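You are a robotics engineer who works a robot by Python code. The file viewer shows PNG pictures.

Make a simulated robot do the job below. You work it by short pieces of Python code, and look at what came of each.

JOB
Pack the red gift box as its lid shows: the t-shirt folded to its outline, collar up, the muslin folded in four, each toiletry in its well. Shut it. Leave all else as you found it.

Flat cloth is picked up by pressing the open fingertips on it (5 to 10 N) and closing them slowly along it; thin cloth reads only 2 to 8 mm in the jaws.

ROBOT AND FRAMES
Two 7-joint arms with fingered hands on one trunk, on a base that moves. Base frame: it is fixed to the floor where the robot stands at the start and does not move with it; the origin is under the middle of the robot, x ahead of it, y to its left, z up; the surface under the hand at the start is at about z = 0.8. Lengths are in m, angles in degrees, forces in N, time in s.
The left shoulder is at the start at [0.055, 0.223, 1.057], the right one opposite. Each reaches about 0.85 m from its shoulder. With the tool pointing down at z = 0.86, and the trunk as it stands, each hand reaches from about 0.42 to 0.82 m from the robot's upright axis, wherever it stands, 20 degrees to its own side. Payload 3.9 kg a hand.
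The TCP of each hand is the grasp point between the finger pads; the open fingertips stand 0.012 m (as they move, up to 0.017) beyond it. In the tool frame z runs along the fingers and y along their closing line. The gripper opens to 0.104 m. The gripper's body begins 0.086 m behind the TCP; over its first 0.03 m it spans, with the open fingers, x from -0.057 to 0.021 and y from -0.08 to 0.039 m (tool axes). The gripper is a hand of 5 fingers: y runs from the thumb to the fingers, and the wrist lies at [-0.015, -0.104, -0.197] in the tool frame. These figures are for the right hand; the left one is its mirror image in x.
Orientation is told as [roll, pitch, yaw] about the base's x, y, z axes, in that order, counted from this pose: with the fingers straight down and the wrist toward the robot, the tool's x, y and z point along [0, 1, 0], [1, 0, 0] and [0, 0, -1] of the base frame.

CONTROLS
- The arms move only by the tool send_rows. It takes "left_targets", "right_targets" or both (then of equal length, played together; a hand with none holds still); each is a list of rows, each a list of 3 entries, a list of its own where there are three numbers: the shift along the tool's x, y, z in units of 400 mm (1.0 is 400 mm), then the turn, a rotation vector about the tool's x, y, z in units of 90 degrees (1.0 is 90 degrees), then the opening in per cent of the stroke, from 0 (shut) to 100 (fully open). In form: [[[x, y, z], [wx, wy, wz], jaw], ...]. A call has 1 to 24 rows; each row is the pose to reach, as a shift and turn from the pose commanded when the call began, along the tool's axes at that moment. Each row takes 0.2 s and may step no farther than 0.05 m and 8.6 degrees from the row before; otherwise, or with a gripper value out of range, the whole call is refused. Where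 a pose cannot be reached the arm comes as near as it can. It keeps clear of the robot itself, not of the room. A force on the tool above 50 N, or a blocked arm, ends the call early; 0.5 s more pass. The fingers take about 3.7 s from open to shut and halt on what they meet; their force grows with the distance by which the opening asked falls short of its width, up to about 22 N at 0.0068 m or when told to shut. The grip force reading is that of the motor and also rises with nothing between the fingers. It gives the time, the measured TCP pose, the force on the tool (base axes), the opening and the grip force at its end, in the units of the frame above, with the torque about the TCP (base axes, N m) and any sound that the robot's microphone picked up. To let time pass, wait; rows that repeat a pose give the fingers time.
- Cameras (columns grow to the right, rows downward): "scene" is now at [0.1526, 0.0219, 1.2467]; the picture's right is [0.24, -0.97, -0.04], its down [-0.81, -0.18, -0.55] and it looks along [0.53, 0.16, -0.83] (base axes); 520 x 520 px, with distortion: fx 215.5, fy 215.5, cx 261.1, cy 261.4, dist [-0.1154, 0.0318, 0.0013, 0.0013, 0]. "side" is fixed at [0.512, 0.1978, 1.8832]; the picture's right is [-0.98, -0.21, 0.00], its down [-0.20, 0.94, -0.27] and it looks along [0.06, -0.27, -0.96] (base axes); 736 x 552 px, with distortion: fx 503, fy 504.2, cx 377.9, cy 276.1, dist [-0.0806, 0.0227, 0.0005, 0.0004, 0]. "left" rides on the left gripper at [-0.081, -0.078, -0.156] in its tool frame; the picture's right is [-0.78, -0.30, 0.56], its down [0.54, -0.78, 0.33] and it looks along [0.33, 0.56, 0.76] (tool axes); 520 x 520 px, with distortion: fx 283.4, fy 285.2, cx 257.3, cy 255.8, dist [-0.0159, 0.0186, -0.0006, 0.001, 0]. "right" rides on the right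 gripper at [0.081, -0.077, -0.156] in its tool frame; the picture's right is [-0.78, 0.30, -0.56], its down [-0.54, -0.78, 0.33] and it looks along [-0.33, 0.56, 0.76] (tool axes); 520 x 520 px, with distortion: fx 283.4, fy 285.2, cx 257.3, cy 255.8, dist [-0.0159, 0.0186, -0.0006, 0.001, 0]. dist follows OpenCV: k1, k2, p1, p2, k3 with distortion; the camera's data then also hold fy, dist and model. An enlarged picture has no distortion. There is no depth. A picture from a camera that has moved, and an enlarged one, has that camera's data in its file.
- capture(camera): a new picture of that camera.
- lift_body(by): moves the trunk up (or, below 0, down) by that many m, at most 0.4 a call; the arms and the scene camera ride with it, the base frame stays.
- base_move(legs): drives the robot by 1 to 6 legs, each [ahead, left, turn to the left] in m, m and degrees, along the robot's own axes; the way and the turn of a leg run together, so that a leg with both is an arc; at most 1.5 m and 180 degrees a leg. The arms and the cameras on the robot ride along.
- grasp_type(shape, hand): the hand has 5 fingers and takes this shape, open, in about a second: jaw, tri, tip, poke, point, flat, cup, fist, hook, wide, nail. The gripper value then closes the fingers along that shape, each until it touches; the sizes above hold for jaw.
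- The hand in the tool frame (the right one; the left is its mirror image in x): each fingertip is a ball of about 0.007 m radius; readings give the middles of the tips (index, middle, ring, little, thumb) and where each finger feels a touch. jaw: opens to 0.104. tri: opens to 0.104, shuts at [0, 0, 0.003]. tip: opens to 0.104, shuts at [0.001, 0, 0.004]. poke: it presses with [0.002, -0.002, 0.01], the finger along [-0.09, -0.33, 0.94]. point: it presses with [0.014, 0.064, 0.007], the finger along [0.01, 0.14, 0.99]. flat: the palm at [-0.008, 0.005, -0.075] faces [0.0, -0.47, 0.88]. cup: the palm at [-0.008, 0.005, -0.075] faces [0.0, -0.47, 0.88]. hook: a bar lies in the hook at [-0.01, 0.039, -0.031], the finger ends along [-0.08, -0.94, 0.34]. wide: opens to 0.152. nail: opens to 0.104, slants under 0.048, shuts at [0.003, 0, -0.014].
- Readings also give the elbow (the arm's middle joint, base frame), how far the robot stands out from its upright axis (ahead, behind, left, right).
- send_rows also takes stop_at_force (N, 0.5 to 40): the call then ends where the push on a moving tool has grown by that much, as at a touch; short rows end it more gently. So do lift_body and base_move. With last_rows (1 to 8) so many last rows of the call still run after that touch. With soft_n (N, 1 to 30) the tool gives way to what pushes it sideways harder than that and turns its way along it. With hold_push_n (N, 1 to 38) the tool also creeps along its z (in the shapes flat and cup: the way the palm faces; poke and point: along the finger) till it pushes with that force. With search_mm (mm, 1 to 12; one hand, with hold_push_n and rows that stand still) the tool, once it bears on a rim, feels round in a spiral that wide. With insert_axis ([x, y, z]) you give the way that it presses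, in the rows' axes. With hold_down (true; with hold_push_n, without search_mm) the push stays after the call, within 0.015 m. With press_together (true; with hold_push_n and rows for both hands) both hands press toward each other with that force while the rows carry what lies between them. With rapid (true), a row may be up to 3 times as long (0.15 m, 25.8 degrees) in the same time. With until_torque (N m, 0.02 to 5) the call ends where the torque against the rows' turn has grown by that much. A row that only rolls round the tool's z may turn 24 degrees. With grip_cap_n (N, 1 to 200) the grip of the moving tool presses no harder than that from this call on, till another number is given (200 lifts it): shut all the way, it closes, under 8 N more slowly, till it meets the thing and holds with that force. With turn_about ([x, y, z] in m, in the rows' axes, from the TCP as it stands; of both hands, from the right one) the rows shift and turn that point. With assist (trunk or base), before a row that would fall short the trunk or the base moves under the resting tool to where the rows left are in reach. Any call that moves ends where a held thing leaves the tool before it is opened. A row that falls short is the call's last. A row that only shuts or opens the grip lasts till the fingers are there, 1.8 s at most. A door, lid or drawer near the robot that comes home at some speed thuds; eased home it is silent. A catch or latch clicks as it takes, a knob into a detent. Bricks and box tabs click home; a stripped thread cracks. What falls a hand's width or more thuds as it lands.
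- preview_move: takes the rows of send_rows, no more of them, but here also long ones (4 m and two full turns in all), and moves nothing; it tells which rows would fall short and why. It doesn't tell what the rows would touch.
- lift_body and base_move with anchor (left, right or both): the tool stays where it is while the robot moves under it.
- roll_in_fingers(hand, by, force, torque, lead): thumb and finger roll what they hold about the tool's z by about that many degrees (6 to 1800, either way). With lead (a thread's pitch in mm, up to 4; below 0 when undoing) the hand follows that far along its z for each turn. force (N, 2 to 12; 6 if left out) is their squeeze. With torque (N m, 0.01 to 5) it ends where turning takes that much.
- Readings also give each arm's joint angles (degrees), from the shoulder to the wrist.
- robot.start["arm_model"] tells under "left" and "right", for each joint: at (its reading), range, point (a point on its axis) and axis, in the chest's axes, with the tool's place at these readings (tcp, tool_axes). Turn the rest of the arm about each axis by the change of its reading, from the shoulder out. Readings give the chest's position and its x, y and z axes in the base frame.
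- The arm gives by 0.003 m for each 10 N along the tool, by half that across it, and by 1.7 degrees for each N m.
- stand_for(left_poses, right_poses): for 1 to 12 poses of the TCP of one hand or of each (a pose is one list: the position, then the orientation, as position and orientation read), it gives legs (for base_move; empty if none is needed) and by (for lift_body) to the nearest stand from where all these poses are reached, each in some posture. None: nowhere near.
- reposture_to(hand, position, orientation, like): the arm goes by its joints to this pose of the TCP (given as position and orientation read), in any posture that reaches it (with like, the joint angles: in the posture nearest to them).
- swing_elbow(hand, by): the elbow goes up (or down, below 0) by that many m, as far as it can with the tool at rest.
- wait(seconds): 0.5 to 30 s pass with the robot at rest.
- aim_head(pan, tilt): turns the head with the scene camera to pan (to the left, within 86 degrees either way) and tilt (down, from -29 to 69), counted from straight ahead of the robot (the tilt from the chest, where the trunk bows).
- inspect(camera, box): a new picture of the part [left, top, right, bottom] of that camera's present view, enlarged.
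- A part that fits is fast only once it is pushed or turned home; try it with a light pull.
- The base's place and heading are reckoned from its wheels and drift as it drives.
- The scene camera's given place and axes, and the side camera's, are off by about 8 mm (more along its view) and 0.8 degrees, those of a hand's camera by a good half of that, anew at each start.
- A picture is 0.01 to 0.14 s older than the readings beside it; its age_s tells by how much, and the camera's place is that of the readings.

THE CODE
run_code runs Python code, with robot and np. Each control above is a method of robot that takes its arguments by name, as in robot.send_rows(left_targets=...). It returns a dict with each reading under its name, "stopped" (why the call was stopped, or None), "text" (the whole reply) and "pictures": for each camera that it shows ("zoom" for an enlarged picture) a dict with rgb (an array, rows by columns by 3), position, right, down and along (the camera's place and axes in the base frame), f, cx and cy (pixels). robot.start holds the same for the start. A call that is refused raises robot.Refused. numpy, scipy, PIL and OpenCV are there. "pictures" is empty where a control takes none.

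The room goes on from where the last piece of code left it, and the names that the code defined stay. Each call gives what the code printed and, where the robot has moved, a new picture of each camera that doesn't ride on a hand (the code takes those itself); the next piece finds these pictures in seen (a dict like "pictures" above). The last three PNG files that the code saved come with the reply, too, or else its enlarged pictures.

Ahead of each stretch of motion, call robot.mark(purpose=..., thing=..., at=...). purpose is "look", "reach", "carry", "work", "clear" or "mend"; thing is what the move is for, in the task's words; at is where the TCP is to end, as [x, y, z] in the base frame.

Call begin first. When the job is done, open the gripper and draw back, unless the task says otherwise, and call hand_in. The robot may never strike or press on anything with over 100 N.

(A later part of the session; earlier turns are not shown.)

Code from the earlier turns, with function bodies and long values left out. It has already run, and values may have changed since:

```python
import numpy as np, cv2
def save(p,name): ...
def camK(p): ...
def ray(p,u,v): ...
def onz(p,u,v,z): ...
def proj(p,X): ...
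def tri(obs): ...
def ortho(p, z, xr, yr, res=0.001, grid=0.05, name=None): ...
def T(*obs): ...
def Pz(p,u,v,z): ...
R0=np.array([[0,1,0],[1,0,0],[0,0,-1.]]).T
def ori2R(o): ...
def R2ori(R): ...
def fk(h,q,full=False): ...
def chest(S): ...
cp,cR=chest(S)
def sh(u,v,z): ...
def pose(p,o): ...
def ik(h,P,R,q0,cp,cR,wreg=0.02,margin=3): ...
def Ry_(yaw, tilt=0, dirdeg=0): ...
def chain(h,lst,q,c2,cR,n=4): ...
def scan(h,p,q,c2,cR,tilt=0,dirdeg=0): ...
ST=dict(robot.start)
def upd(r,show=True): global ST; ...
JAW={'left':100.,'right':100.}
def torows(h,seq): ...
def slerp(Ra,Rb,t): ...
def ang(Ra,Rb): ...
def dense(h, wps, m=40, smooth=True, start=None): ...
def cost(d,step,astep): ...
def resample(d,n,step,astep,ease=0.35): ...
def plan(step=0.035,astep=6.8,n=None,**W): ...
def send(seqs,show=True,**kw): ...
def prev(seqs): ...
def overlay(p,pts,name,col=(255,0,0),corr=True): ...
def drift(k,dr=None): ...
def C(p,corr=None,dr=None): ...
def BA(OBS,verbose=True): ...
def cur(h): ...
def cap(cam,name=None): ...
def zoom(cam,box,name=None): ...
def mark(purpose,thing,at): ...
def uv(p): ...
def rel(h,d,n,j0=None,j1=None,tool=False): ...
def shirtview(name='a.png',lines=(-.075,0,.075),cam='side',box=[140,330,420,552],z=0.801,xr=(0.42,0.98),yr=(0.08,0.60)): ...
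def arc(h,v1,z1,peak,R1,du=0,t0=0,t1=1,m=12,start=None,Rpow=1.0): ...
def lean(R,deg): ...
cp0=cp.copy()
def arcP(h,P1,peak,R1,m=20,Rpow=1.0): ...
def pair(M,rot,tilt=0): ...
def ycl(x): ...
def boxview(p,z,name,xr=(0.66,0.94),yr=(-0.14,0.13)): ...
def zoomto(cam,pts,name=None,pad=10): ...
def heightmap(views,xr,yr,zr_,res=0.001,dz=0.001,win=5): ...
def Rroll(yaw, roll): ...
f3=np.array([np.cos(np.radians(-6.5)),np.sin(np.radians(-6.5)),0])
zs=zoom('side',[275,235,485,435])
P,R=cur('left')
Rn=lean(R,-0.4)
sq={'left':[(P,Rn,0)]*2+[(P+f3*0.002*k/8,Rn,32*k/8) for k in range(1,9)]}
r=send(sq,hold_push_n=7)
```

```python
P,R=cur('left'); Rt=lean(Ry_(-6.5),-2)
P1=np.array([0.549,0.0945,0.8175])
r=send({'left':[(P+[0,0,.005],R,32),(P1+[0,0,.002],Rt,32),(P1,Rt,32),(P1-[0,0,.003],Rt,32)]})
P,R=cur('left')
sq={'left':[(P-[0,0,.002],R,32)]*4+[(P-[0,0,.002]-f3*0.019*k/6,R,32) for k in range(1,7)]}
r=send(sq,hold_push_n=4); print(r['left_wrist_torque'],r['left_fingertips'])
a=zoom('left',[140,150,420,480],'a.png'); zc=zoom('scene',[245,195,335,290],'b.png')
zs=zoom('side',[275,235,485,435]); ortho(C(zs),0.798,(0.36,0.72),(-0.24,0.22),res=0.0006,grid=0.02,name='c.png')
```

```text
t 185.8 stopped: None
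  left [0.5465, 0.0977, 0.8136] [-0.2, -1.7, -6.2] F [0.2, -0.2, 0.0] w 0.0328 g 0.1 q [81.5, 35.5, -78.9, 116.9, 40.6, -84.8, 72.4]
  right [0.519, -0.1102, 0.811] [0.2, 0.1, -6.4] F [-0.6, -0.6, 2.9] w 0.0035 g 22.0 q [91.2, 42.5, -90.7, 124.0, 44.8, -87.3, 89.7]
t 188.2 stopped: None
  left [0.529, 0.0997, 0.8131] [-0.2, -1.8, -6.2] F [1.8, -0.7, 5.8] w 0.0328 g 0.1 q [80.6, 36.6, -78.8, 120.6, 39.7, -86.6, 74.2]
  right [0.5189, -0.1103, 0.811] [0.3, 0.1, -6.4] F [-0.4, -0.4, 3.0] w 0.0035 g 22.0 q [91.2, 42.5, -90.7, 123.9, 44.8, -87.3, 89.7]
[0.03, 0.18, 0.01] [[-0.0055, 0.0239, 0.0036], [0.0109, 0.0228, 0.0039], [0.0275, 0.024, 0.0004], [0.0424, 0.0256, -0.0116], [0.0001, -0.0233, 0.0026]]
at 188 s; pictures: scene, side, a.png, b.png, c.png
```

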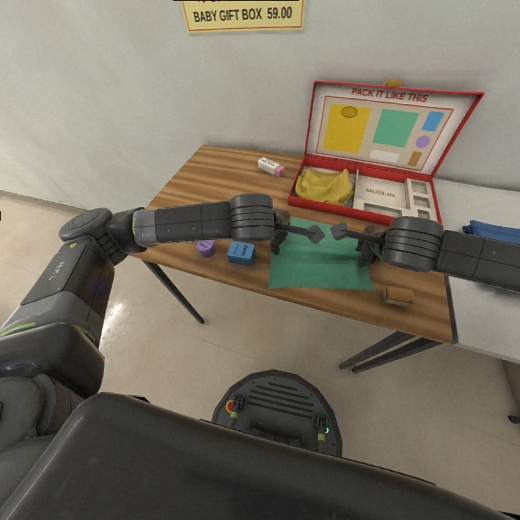

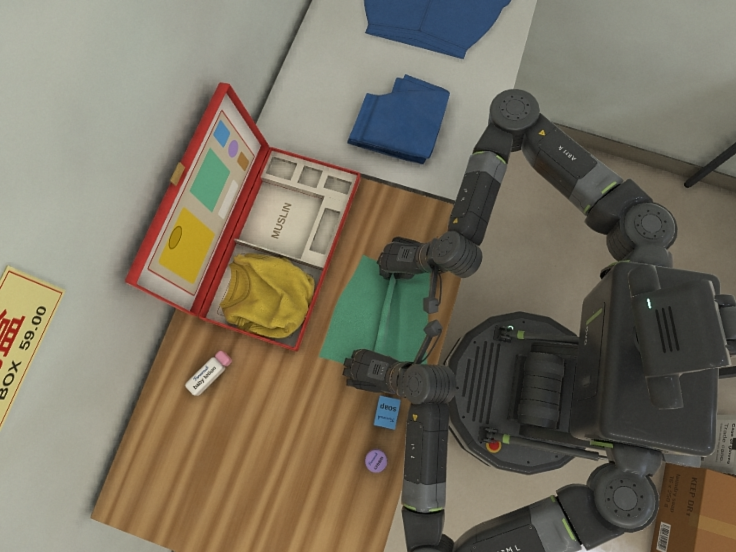

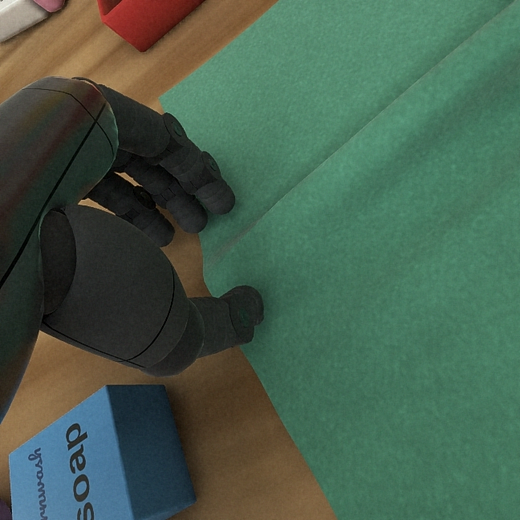

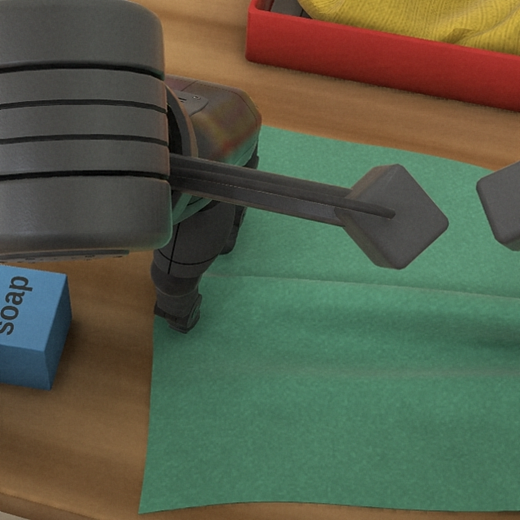

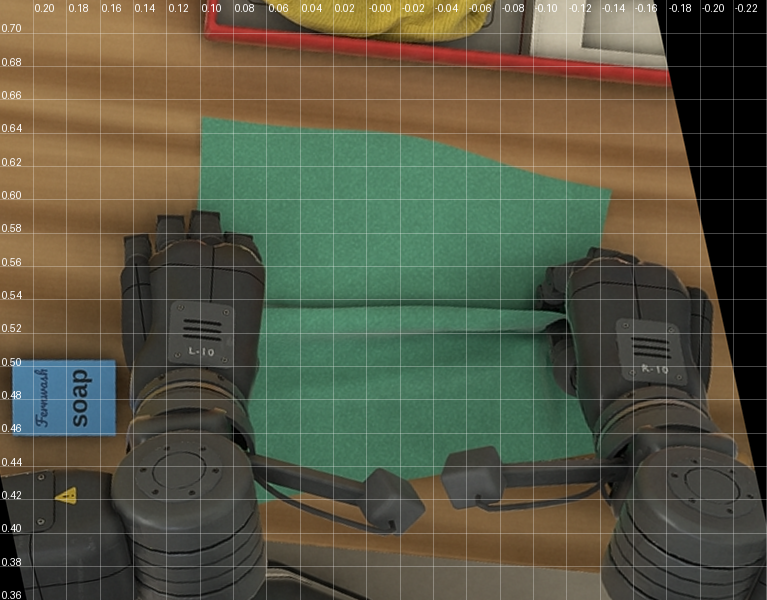

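```python
print(Pz(zc,140,512,0.798))
P,R=cur('left'); Rl=lean(Ry_(-11),-0.2); P1=np.array([0.531,P[1]-0.006,0.8145])
r=send({'left':[(P+[0,0,.004],R,32),(P1+[0,0,.002],Rl,32),(P1,Rl,32)]},show=False)
P,R=cur('left')
sq={'left':[(P-[0,0,.003],Rl,32)]*5}
r=send(sq,hold_push_n=9); print(r['left_wrist_torque'])
P,R=cur('left')
sq={'left':[(P,R,32-14*k/5) for k in range(1,6)]+[(P,R,18)]*2}
r=send(sq,hold_push_n=9); print(r['left_wrist_torque'],r['left_fingertips'])
a=zoom('left',[160,200,360,400],'a.png')
```

```text
[0.406  0.0978 0.798 ]
t 190.6 stopped: None
  left [0.5279, 0.0934, 0.8123] [-0.1, 0.0, -10.8] F [-0.8, -0.3, 10.1] w 0.032 g 0.2 q [80.9, 36.4, -78.3, 119.0, 43.0, -83.9, 68.9]
  right [0.5187, -0.1103, 0.811] [0.3, 0.1, -6.4] F [-0.4, -0.6, 3.5] w 0.0035 g 21.3 q [91.2, 42.5, -90.7, 123.8, 44.8, -87.2, 89.6]
[0.08, 0.12, 0.0]
t 193.4 stopped: None
  left [0.5289, 0.0933, 0.8105] [-0.1, -0.5, -10.7] F [1.0, 0.0, 8.8] w 0.0164 g 2.1 q [80.6, 36.4, -78.4, 119.2, 42.1, -83.7, 69.2]
  right [0.5188, -0.1103, 0.811] [0.3, 0.1, -6.4] F [0.0, -0.5, 2.7] w 0.0035 g 22.1 q [91.2, 42.5, -90.7, 123.9, 44.8, -87.2, 89.6]
[-0.05, -0.1, 0.01] [[-0.0059, 0.0122, 0.002], [0.0114, 0.0141, 0.002], [0.0278, 0.012, 0.0], [0.0421, 0.0139, -0.0122], [0.0006, -0.0076, 0.0013]]
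at 193 s; pictures: scene, side, a.png
```

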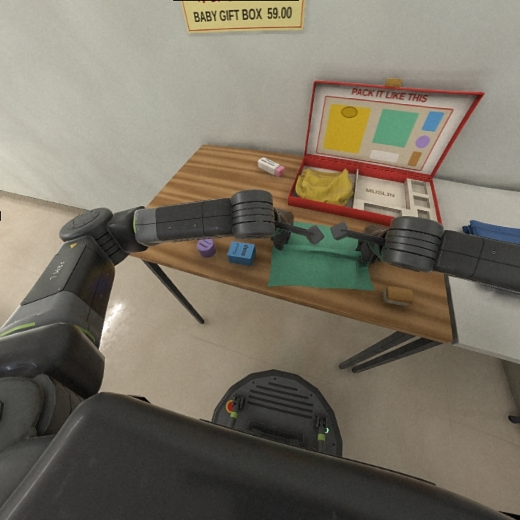

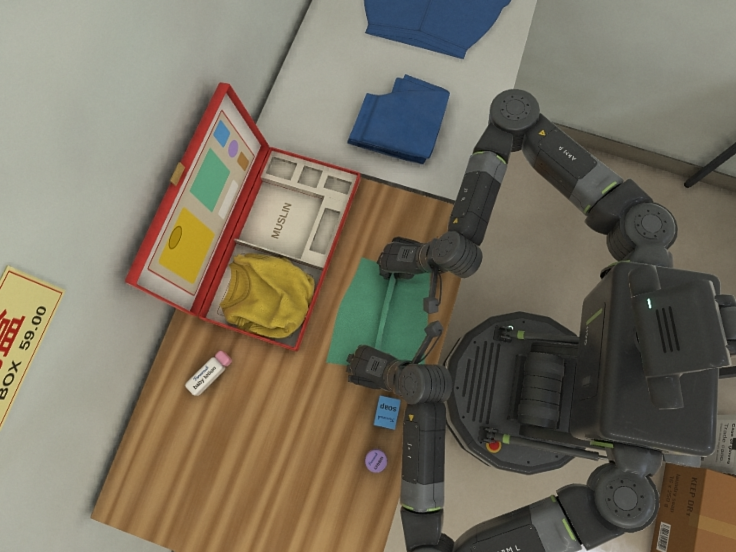

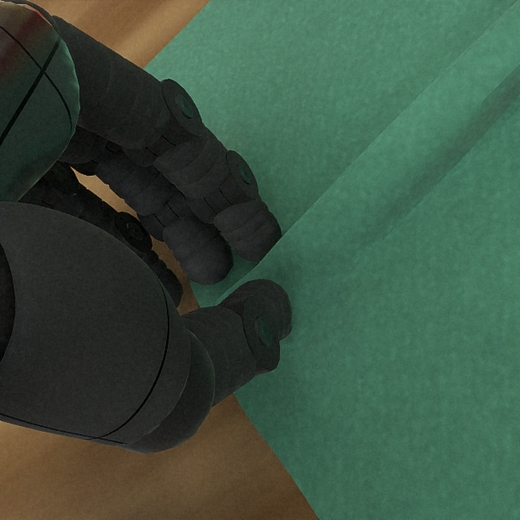

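```python
P,R=cur('left'); Rn=lean(R,-3)
sq={'left':[(P,lean(R,-1.5),18),(P,Rn,18)]+[(P,Rn,18*(1-k/5)) for k in range(1,6)]+[(P,Rn,0)]*3}
r=send(sq,hold_push_n=8); print(r['left_wrist_torque'],r['left_fingertips'])
a=zoom('left',[160,200,360,400],'a.png')
```

```text
t 195.5 stopped: None
  left [0.5284, 0.0937, 0.8109] [-0.1, -3.5, -10.8] F [-1.1, -0.5, 7.6] w 0.0074 g 22.2 q [79.6, 37.3, -78.9, 121.2, 38.2, -83.1, 70.6]
  right [0.5188, -0.1103, 0.811] [0.2, 0.1, -6.4] F [-0.4, -0.6, 2.9] w 0.0035 g 22.1 q [91.2, 42.5, -90.7, 123.8, 44.8, -87.2, 89.6]
[-0.07, -0.07, 0.0] [[-0.006, 0.0111, 0.0034], [0.0109, 0.0095, 0.0019], [0.0277, 0.0072, 0.0005], [0.043, 0.0084, -0.0122], [-0.0013, -0.0017, -0.0002]]
at 196 s; pictures: scene, side, a.png
```

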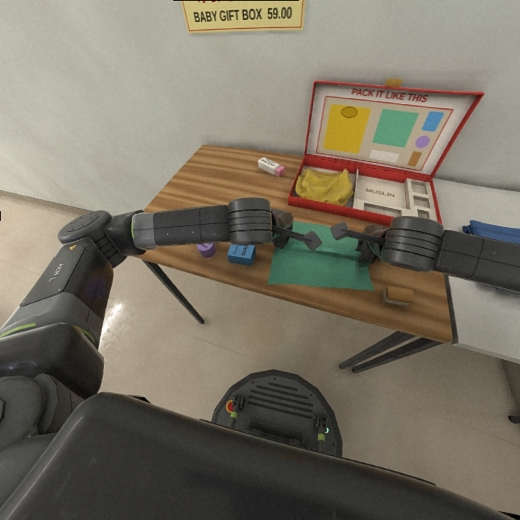

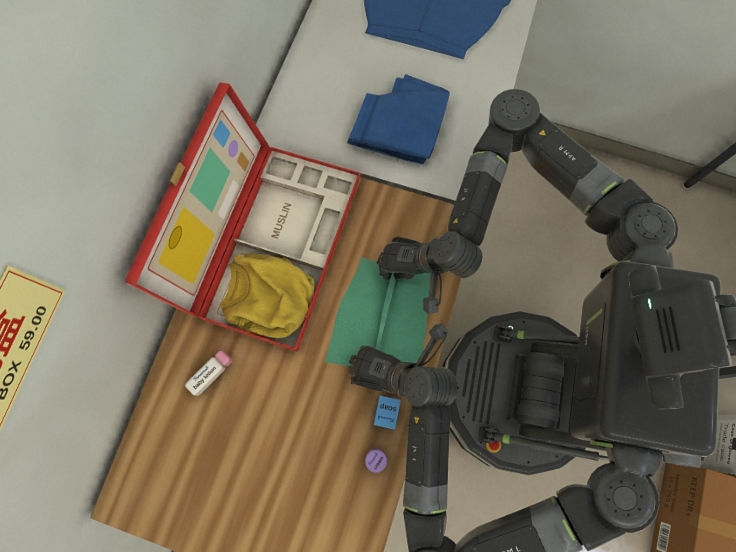

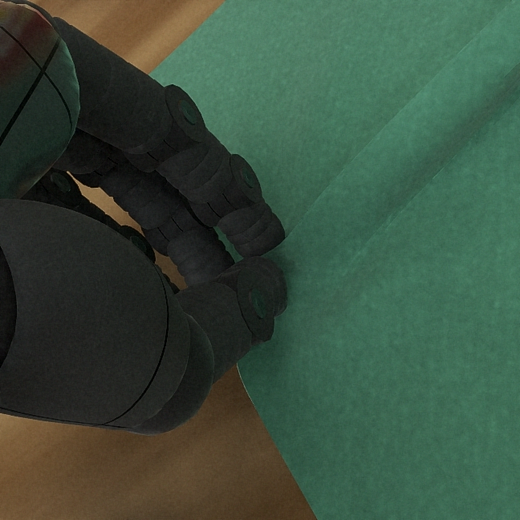

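```python
mark('work','muslin',[0.60,0.09,0.825])
PL,RL=cur('left'); PR,RR=cur('right')
sq=plan(step=0.008,left=[(PL+[0,-.001,.05],RL,0)],right=[(PR+[0,.001,.05],RR,0)])
r=send(sq)
a=cap('left','a.png'); b=cap('right','b.png')
```

```text
t 197.5 stopped: None
  left [0.5285, 0.0929, 0.856] [0.1, -3.0, -10.8] F [0.2, 0.0, -0.3] w 0.0074 g 22.0 q [84.1, 36.4, -74.7, 122.0, 45.0, -87.9, 69.1]
  right [0.5187, -0.1088, 0.8602] [0.2, 0.1, -6.4] F [-0.2, -0.4, -0.2] w 0.0035 g 22.0 q [95.8, 42.4, -85.8, 124.7, 52.1, -91.5, 87.3]
at 197 s; pictures: scene, side, a.png, b.png
```

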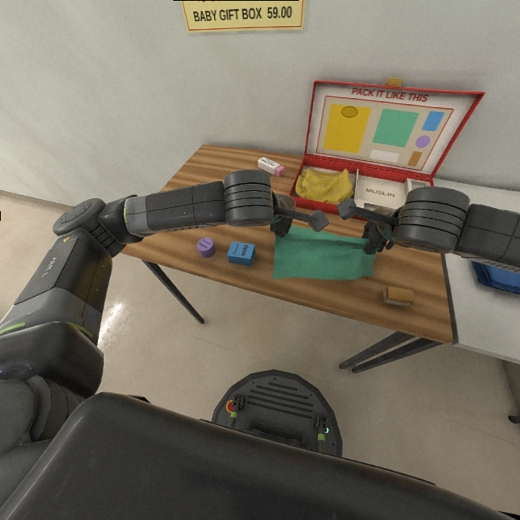

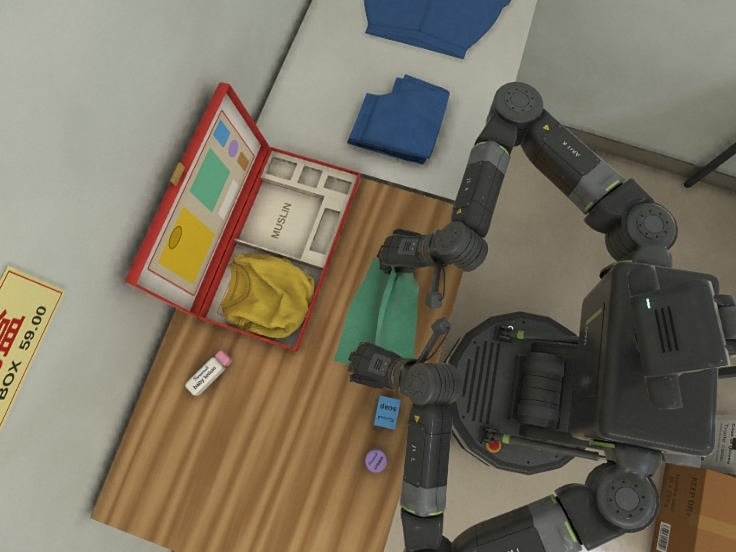

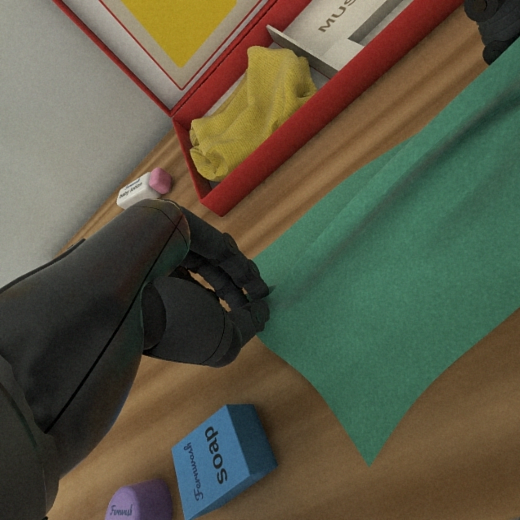

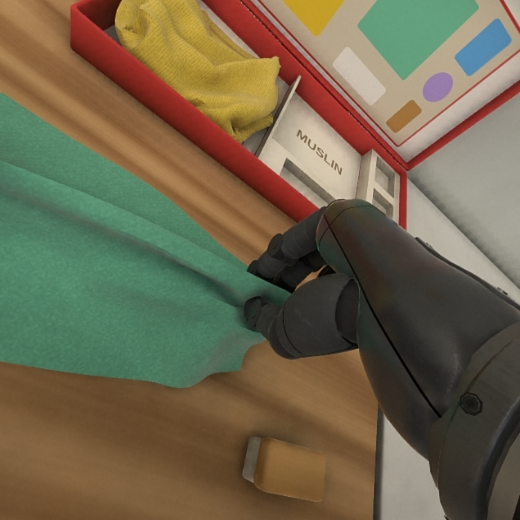

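```python
PL,RL=cur('left'); PR,RR=cur('right')
ML=np.array([0.470,0.095,0.945]); MR=np.array([0.4603,-0.1105,0.945])
print(np.linalg.norm(PL-PR),np.linalg.norm(ML-MR))
sq=plan(step=0.014,left=[(PL+[-.008,0,.05],RL,0),(ML,Ry_(-11),0)],right=[(PR+[-.008,0,.046],RR,0),(MR,Ry_(-2),0)])
pv=prev(sq)
if 'every row' in pv['text']:
    r=send(sq)
    a=cap('left','a.png'); b=cap('right','b.png'); zc=zoom('scene',[245,190,415,320],'c.png')
```

```text
0.20198160807360654 0.2057288020671875
every row is in reach
left fingertips at the last pose, as now bent (base frame): [[0.478, 0.09, 0.942], [0.477, 0.107, 0.943], [0.479, 0.124, 0.945], [0.485, 0.138, 0.957], [0.466, 0.097, 0.945]]
right fingertips at the last pose, as now bent (base frame): [[0.467, -0.1, 0.94], [0.467, -0.119, 0.941], [0.461, -0.136, 0.944], [0.463, -0.151, 0.956], [0.457, -0.108, 0.944]]
t 199.6 stopped: None
  left [0.4673, 0.0988, 0.9452] [0.0, -0.1, -11.3] F [0.1, -0.9, -0.3] w 0.0074 g 22.9 q [94.1, 35.9, -65.9, 129.9, 63.1, -101.0, 73.4]
  right [0.4581, -0.1079, 0.9444] [0.0, 0.0, -1.9] F [-0.5, 0.5, 0.0] w 0.0035 g 22.0 q [105.3, 44.0, -76.9, 134.2, 67.9, -99.8, 87.7]
at 200 s; pictures: scene, side, a.png, b.png, c.png
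```

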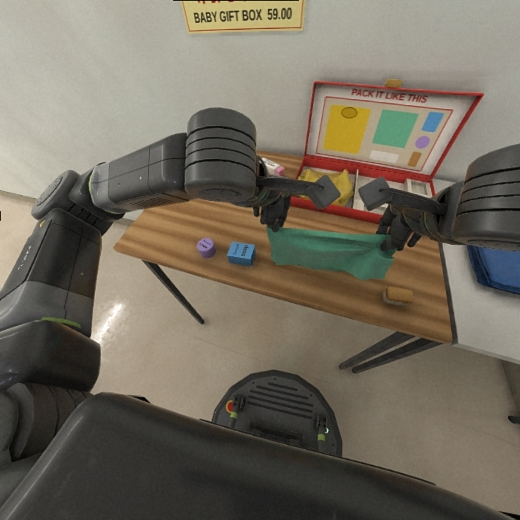

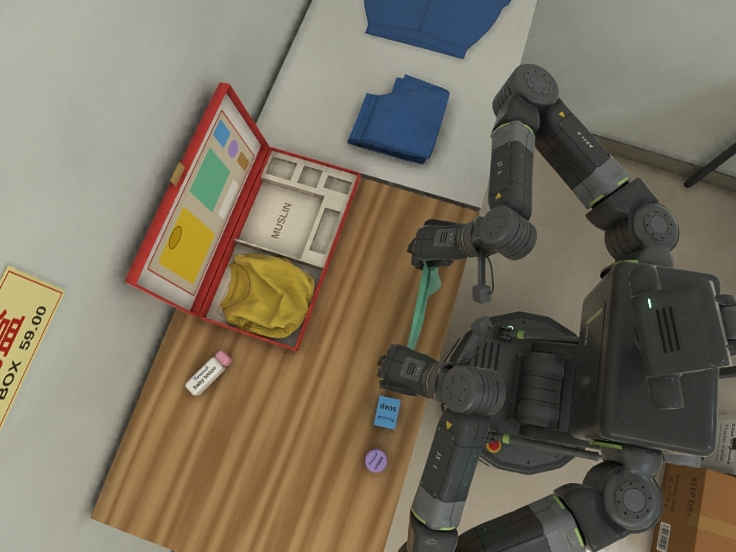

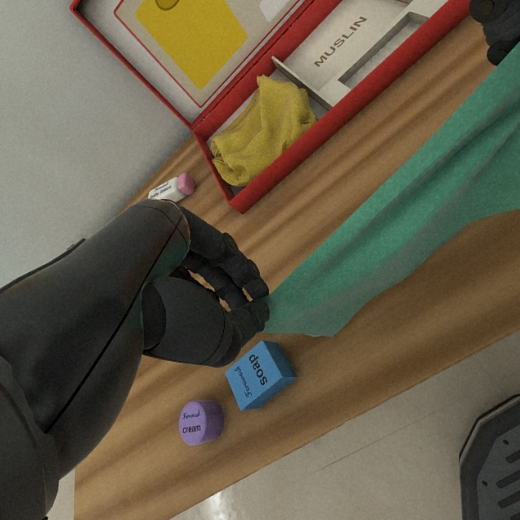

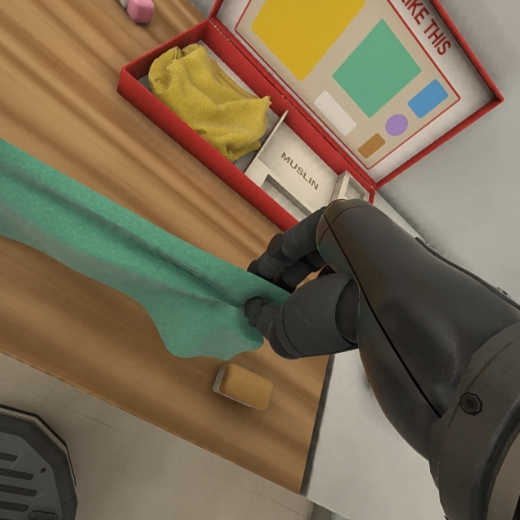

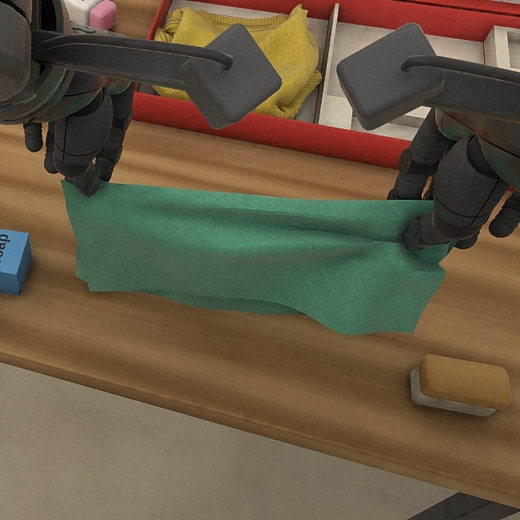

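```python
PL,RL=cur('left'); PR,RR=cur('right'); g3=np.array([0.998,-0.06,0])
path=[(0.008,0.915,0),(0.05,0.888,8),(0.105,0.852,18),(0.148,0.823,27)]
def tl(R,t): return (Ry_(0,t,-4)@R0.T)@R
sq=plan(step=0.013,left=[(np.r_[(PL+g3*d)[:2],z],tl(RL,t),0) for d,z,t in path],right=[(np.r_[(PR+g3*d+[0,.001,0])[:2],z],tl(RR,t),0) for d,z,t in path])
pv=prev(sq)
if 'every row' in pv['text']:
    r=send(sq)
    a=cap('left','a.png'); b=cap('right','b.png'); zs=zoom('side',[275,235,485,435]); ortho(C(zs),0.799,(0.40,0.72),(-0.22,0.2),res=0.0006,grid=0.02,name='c.png')
```

```text
every row is in reach
left fingertips at the last pose, as now bent (base frame): [[0.624, 0.081, 0.815], [0.623, 0.099, 0.817], [0.626, 0.116, 0.818], [0.637, 0.129, 0.827], [0.614, 0.089, 0.824]]
right fingertips at the last pose, as now bent (base frame): [[0.612, -0.108, 0.816], [0.612, -0.128, 0.816], [0.609, -0.144, 0.821], [0.615, -0.159, 0.83], [0.605, -0.116, 0.823]]
t 206.3 stopped: None
  left [0.6144, 0.0896, 0.8231] [-3.9, 26.4, -12.2] F [0.1, -0.3, -0.5] w 0.007 g 22.4 q [87.6, 19.7, -71.8, 73.0, 71.0, -89.6, 39.5]
  right [0.6061, -0.1163, 0.823] [1.1, 26.8, -1.5] F [-0.1, 0.1, -0.2] w 0.0031 g 22.6 q [94.0, 30.5, -83.3, 80.5, 77.4, -86.1, 52.0]
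at 206 s; pictures: scene, side, a.png, b.png, c.png
```

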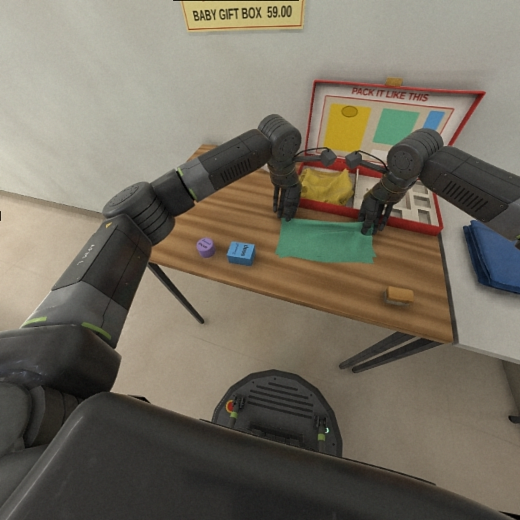

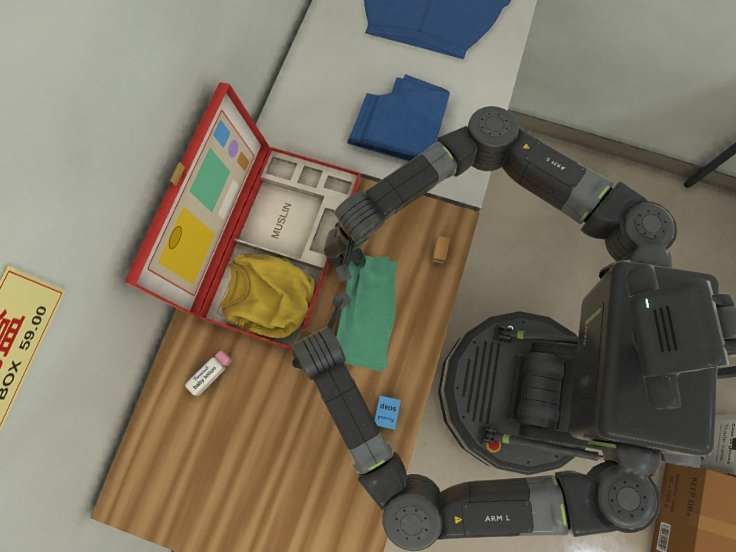

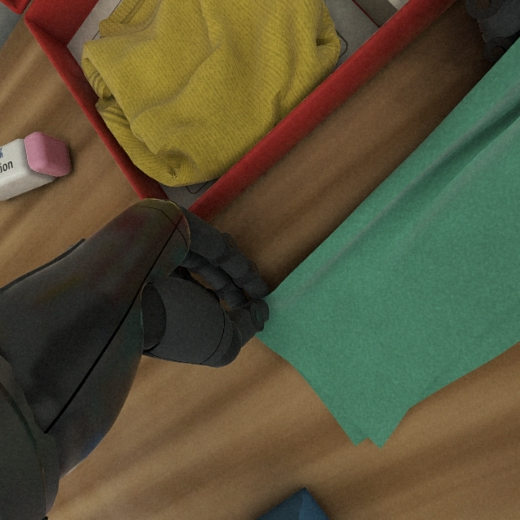

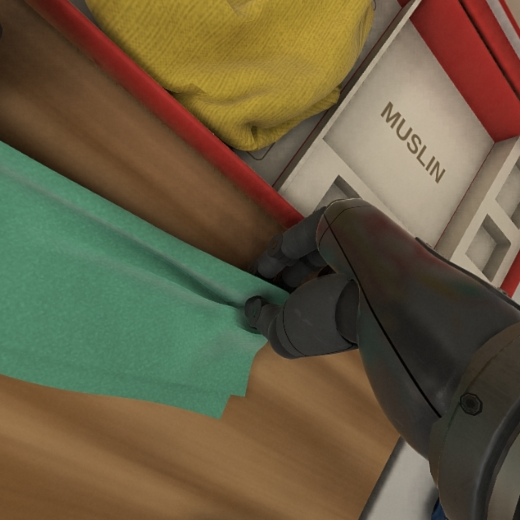

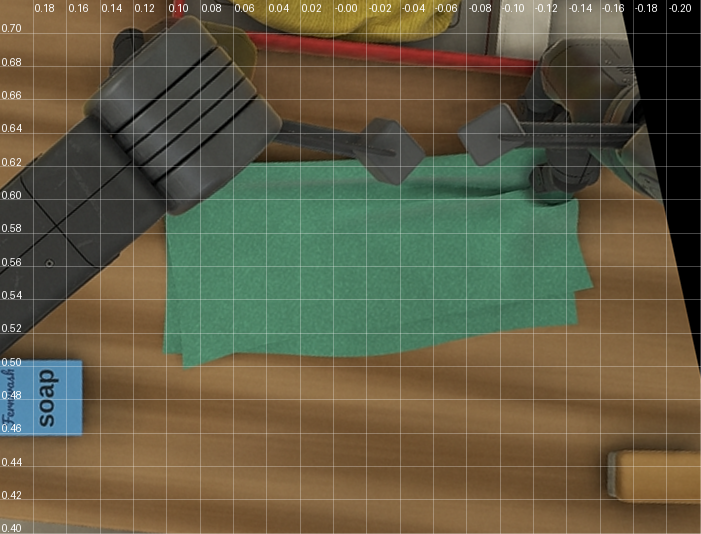

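```python
PL,RL=cur('left'); PR,RR=cur('right')
mark('clear','muslin',PL+[0,0,.06])
sq={h:[(P+[0,0,.002],R,16)]*2+[(P+[.003,0,.010],R,16),(P+[.004,0,.026],R,16)] for h,(P,R) in (('left',(PL,RL)),('right',(PR,RR)))}
r=send(sq)
sq=plan(step=0.025,left=[(np.array([0.60,0.10,0.895]),Ry_(-70),26)],right=[(np.array([0.53,-0.10,0.895]),Ry_(-15),26)])
r=send(sq)
a=cap('left','a.png'); b=cap('right','b.png'); zs=zoom('side',[275,235,485,435]); ortho(C(zs),0.799,(0.40,0.72),(-0.22,0.2),res=0.0006,grid=0.02,name='c.png')
```

```text
t 207.6 stopped: None
  left [0.6198, 0.0893, 0.8485] [-3.9, 26.4, -12.2] F [0.2, 0.0, -0.6] w 0.0152 g 0.0 q [90.4, 19.0, -71.9, 71.0, 73.0, -91.0, 38.7]
  right [0.6101, -0.1164, 0.8492] [1.1, 26.8, -1.6] F [-0.4, -0.4, -0.4] w 0.016 g 0.0 q [96.0, 29.8, -82.0, 79.1, 78.7, -88.6, 51.0]
t 210.3 stopped: None
  left [0.5977, 0.1031, 0.8952] [-0.1, 0.3, -69.8] F [0.4, 0.0, -0.1] w 0.0246 g 0.0 q [84.1, 33.1, -60.0, 87.9, 88.5, -76.1, -20.3]
  right [0.5286, -0.0963, 0.8954] [0.0, 0.2, -15.0] F [-0.2, -0.2, -0.1] w 0.025 g 0.1 q [101.7, 36.4, -85.4, 120.3, 57.9, -98.9, 94.9]
at 210 s; pictures: scene, side, a.png, b.png, c.png
```

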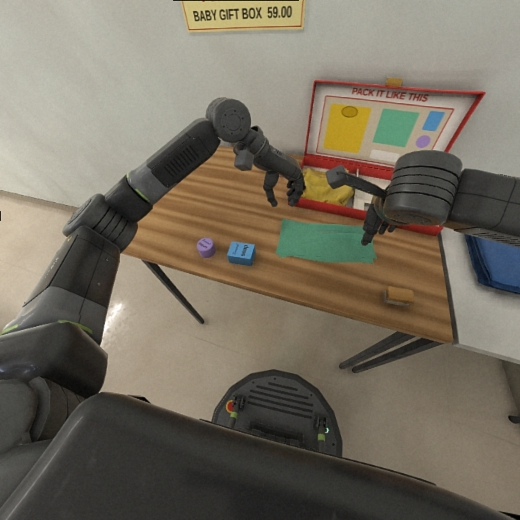

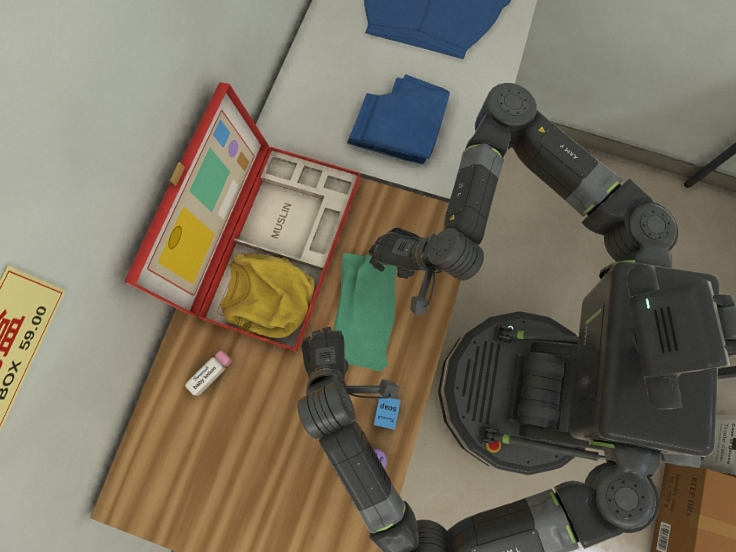

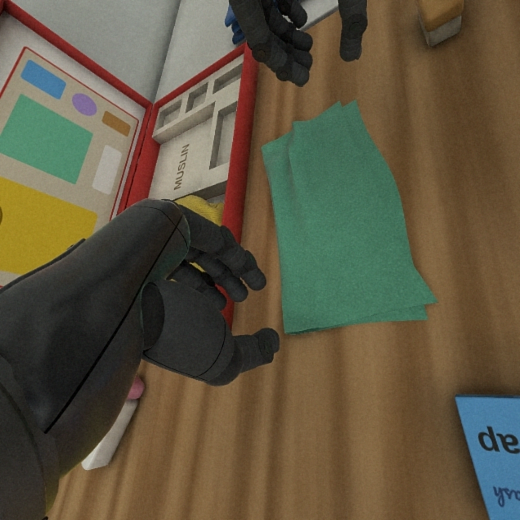

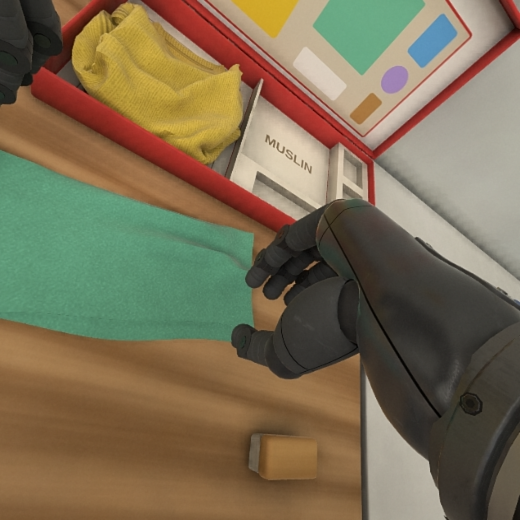

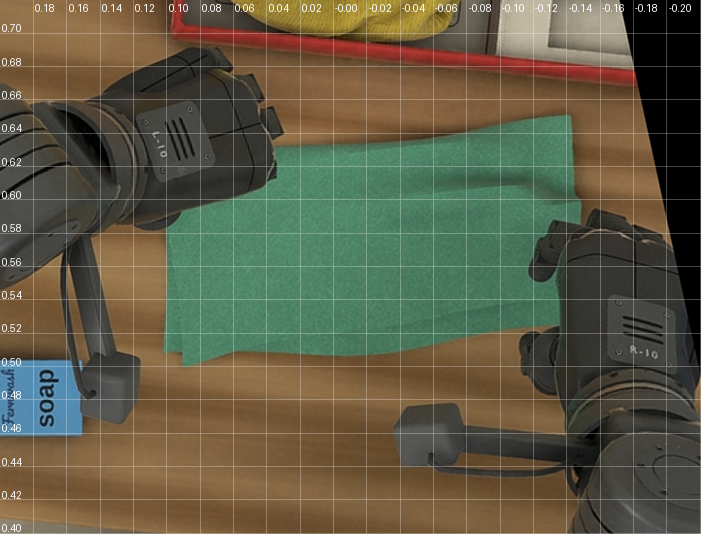

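```python
pl=np.array([0.529,-0.0275,0.818]); pr=np.array([0.621,-0.0215,0.818]); RLm=lean(Ry_(-86),-0.3); RRm=lean(Ry_(94),-0.3)
sq=plan(step=0.03,left=[(np.array([0.53,0.07,0.88]),RLm,28),(pl+[0,0.01,.04],RLm,28),(pl,RLm,28)],right=[(np.array([0.62,-0.11,0.89]),Ry_(60),28),(pr+[0,-0.01,.04],RRm,28),(pr,RRm,28)])
print(len(sq['left'])); pv=prev(sq)
qL=ST['left_joint angles'];qR=ST['right_joint angles']
for b in [(0.17,-0.06,0),(0.19,-0.08,0)]:
    c2=cp0+b; print(b)
    for roll in (-15,-25):
        Tt=Ry_(0,roll,-5)@R0.T
        chain('left',[(np.array([.755,-.30,.93]),Tt@Ry_(-95)),(np.array([.77,-.125,.835]),Tt@Ry_(-95,20,85))],qL,c2,cR)
        chain('right',[(np.array([.847,-.308,.93]),Tt@Ry_(85)),(np.array([.862,-.133,.835]),Tt@Ry_(85,20,85))],qR,c2,cR)
```

```text
18
every row is in reach
left fingertips at the last pose, as now bent (base frame): [[0.522, -0.045, 0.814], [0.539, -0.044, 0.814], [0.556, -0.044, 0.818], [0.571, -0.045, 0.83], [0.527, -0.004, 0.815]]
right fingertips at the last pose, as now bent (base frame): [[0.611, 0.002, 0.814], [0.628, 0.002, 0.814], [0.645, 0.004, 0.818], [0.66, 0.007, 0.83], [0.62, -0.04, 0.814]]
(0.17, -0.06, 0)
   left [ 0.76 -0.3   0.93] [ 15.   0. -95.] [105. -20. -86.  31. 109. -60. -52.] 0.5 0.4 elbow [0.52 0.03 1.09]
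   left [ 0.77 -0.12  0.84] [  16.  -19. -100.] [ 84.  17. -75.  65. 117. -51. -74.] 0.0 0.0 elbow [0.53 0.24 0.98]
   right [ 0.85 -0.31  0.93] [-15.   0.  85.] [ 97.  33. -67.  47. 105. -81. -77.] 0.0 0.0 elbow [ 0.51 -0.45  1.05]
   right [ 0.86 -0.13  0.84] [-16.  19.  80.] [ 96.   8. -81.  41.  86. -71. -55.] 0.0 0.0 elbow [ 0.55 -0.31  1.04]
   left [ 0.76 -0.3   0.93] [ 25.   0. -95.] [ 96. -15. -69.  49.  76. -61. -43.] 0.0 0.0 elbow [0.54 0.06 1.05]
   left [ 0.77 -0.12  0.84] [  26.  -18. -104.] [ 71.  16. -56.  73.  94. -55. -72.] 0.0 0.0 elbow [0.51 0.24 0.92]
   right [ 0.85 -0.31  0.93] [-25.   0.  85.] [ 95.  41. -69.  62. 104. -69. -76.] 0.0 0.0 elbow [ 0.48 -0.48  1.04]
   right [ 0.86 -0.13  0.84] [-26.  18.  76.] [ 95.  15. -85.  59.  78. -62. -44.] 0.0 0.0 elbow [ 0.55 -0.35  1.04]
(0.19, -0.08, 0)
   left [ 0.76 -0.3   0.93] [ 15.   0. -95.] [ 96. -14. -66.  48.  83. -68. -42.] 0.0 0.0 elbow [0.56 0.05 1.05]
   left [ 0.77 -0.12  0.84] [  16.  -19. -100.] [ 71.  18. -54.  73.  97. -62. -66.] 0.0 0.0 elbow [0.53 0.23 0.92]
   right [ 0.85 -0.31  0.93] [-15.   0.  85.] [ 96.  37. -68.  58. 105. -78. -70.] 0.0 0.0 elbow [ 0.52 -0.48  1.05]
   right [ 0.86 -0.13  0.84] [-16.  19.  80.] [ 96.   9. -83.  49.  85. -70. -48.] 0.0 0.0 elbow [ 0.57 -0.34  1.04]
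   left [ 0.76 -0.3   0.93] [ 25.   0. -95.] [ 94.  -9. -70.  61.  74. -62. -36.] 0.0 0.0 elbow [0.57 0.07 1.04]
   left [ 0.77 -0.12  0.84] [  26.  -18. -104.] [ 69.  22. -56.  81.  94. -54. -69.] 0.0 0.0 elbow [0.52 0.25 0.91]
   right [ 0.85 -0.31  0.93] [-25.   0.  85.] [ 94.  44. -71.  71. 103. -66. -70.] 0.0 0.0 elbow [ 0.5  -0.52  1.04]
   right [ 0.86 -0.13  0.84] [-26.  18.  76.] [ 96.  15. -87.  64.  76. -62. -38.] 0.0 0.0 elbow [ 0.57 -0.37  1.04]
at 210 s; pictures: scene, side
```

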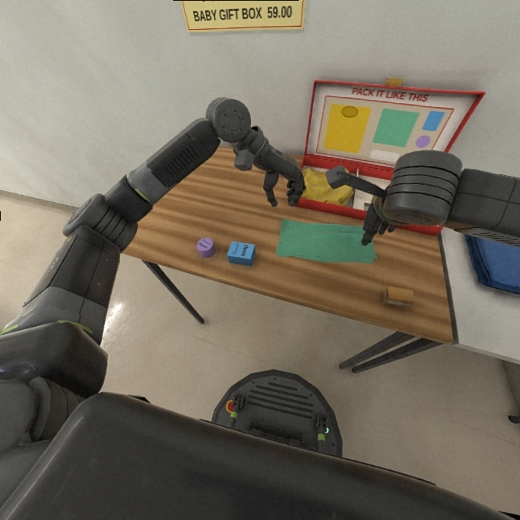

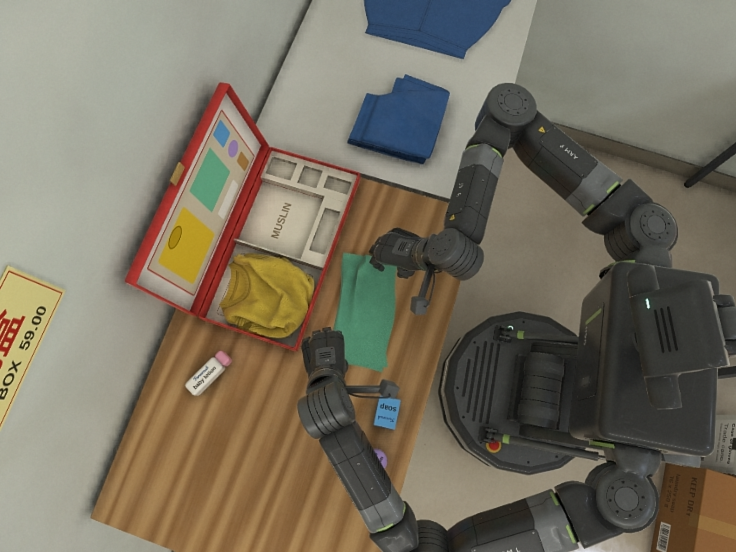

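```python
mark('reach','muslin',pr)
k=len(sq['left'])-4
r=send({h:s[:k] for h,s in sq.items()})
rest={h:s[k:] for h,s in sq.items()}
a=cap('left','a.png'); b=cap('right','b.png'); zs=zoom('side',[275,235,485,435],'c.png')
```

```text
t 213.4 stopped: None
  left [0.527, -0.0149, 0.8561] [-0.1, -0.4, -86.2] F [0.3, 0.0, -0.4] w 0.0269 g 0.1 q [80.5, 21.5, -64.7, 93.3, 86.1, -73.2, -21.0]
  right [0.6182, -0.0578, 0.8702] [0.2, -0.1, 80.8] F [-0.1, -0.1, -0.3] w 0.0265 g 0.1 q [92.4, 31.4, -76.3, 76.7, 104.7, -68.9, -39.2]
at 213 s; pictures: scene, side, a.png, b.png, c.png
```

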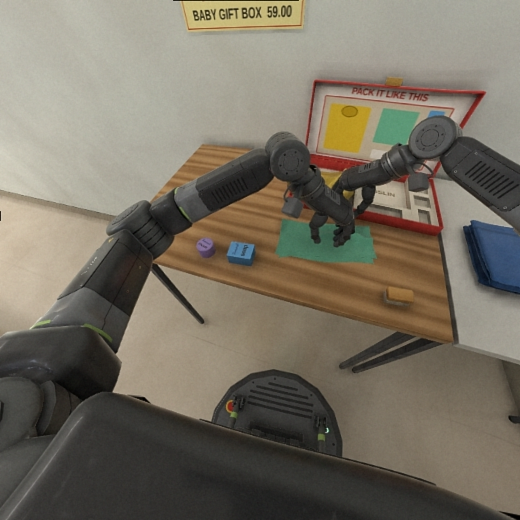

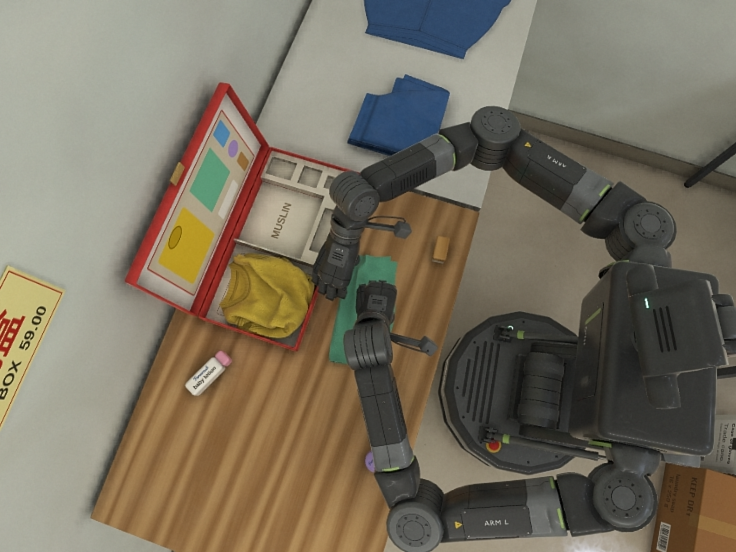

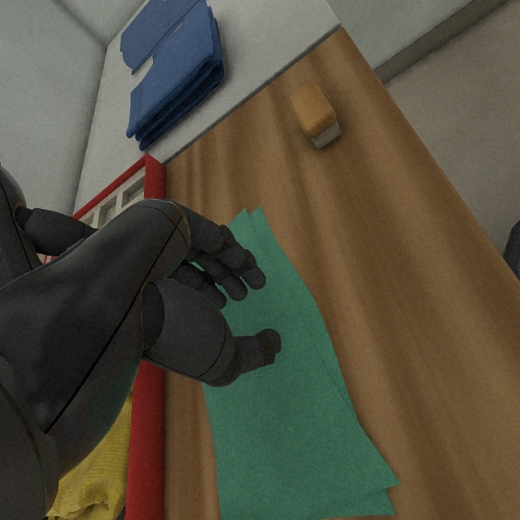

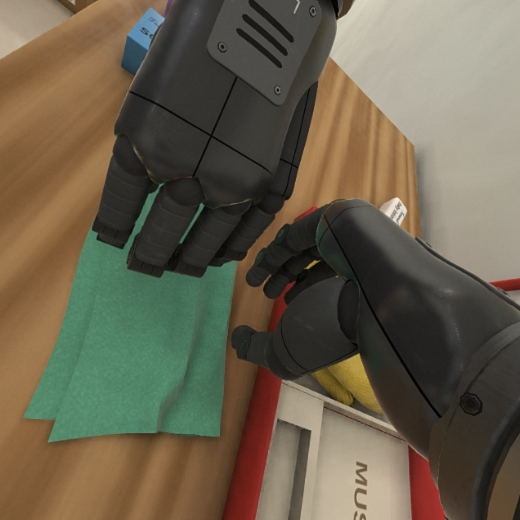

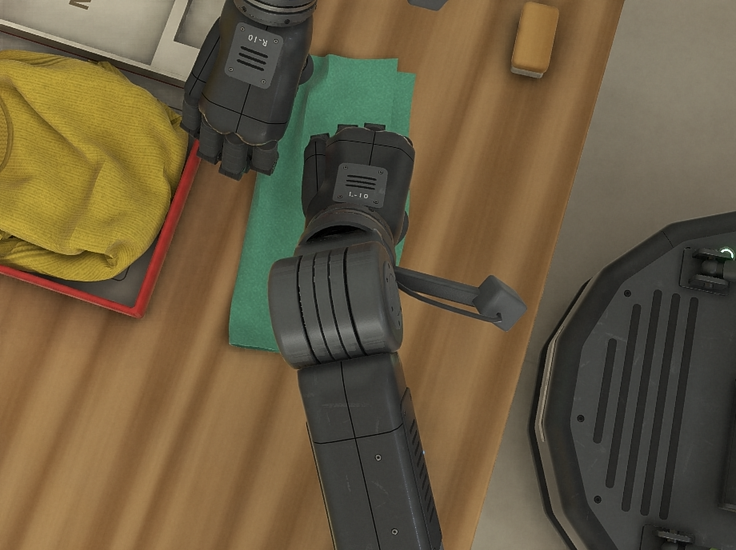

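```python
print([Pz(b,*q,0.799) for q in [(48,441),(25,417),(82,335),(62,320),(220,437),(233,300)]])
r=send(rest)
if not r['stopped']:
    sq={h:rel(h,[0,0,-0.006],3) for h in ['left','right']}
    for h in sq: sq[h]+=[sq[h][-1]]*4
    r=send(sq,hold_push_n=8); print(r['left_wrist_torque'],r['right_wrist_torque'])
    zoom('left',[160,200,380,420],'a.png'); zoom('right',[110,180,350,420],'b.png')
```

```text
[array([ 0.5421, -0.1577,  0.799 ]), array([ 0.5257, -0.1479,  0.799 ]), array([ 0.5337, -0.0986,  0.799 ]), array([ 0.5188, -0.0929,  0.799 ]), array([ 0.6526, -0.1428,  0.799 ]), array([ 0.6377, -0.035 ,  0.799 ])]
t 214.7 stopped: None
  left [0.5266, -0.0245, 0.8182] [-0.1, -0.5, -86.2] F [0.1, -0.2, -0.2] w 0.0269 g 0.1 q [76.8, 20.4, -66.7, 91.9, 82.9, -70.0, -22.6]
  right [0.6192, -0.0191, 0.8177] [0.0, -0.4, 93.9] F [-0.2, -0.3, 0.1] w 0.0265 g 0.0 q [87.8, 22.6, -76.8, 66.1, 107.1, -71.1, -56.0]
t 216.7 stopped: None
  left [0.5264, -0.0251, 0.8125] [0.1, -0.5, -86.2] F [-0.5, 0.1, 7.0] w 0.0296 g 5.5 q [76.2, 20.2, -66.9, 91.5, 82.4, -69.5, -23.1]
  right [0.6201, -0.0197, 0.8124] [-0.5, -0.2, 94.1] F [-0.3, -0.9, 7.3] w 0.0289 g 0.1 q [87.2, 22.3, -76.6, 65.5, 106.5, -70.9, -57.0]
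[0.12, 0.03, 0.0] [-0.1, -0.04, -0.06]
at 217 s; pictures: scene, side, a.png, b.png
```

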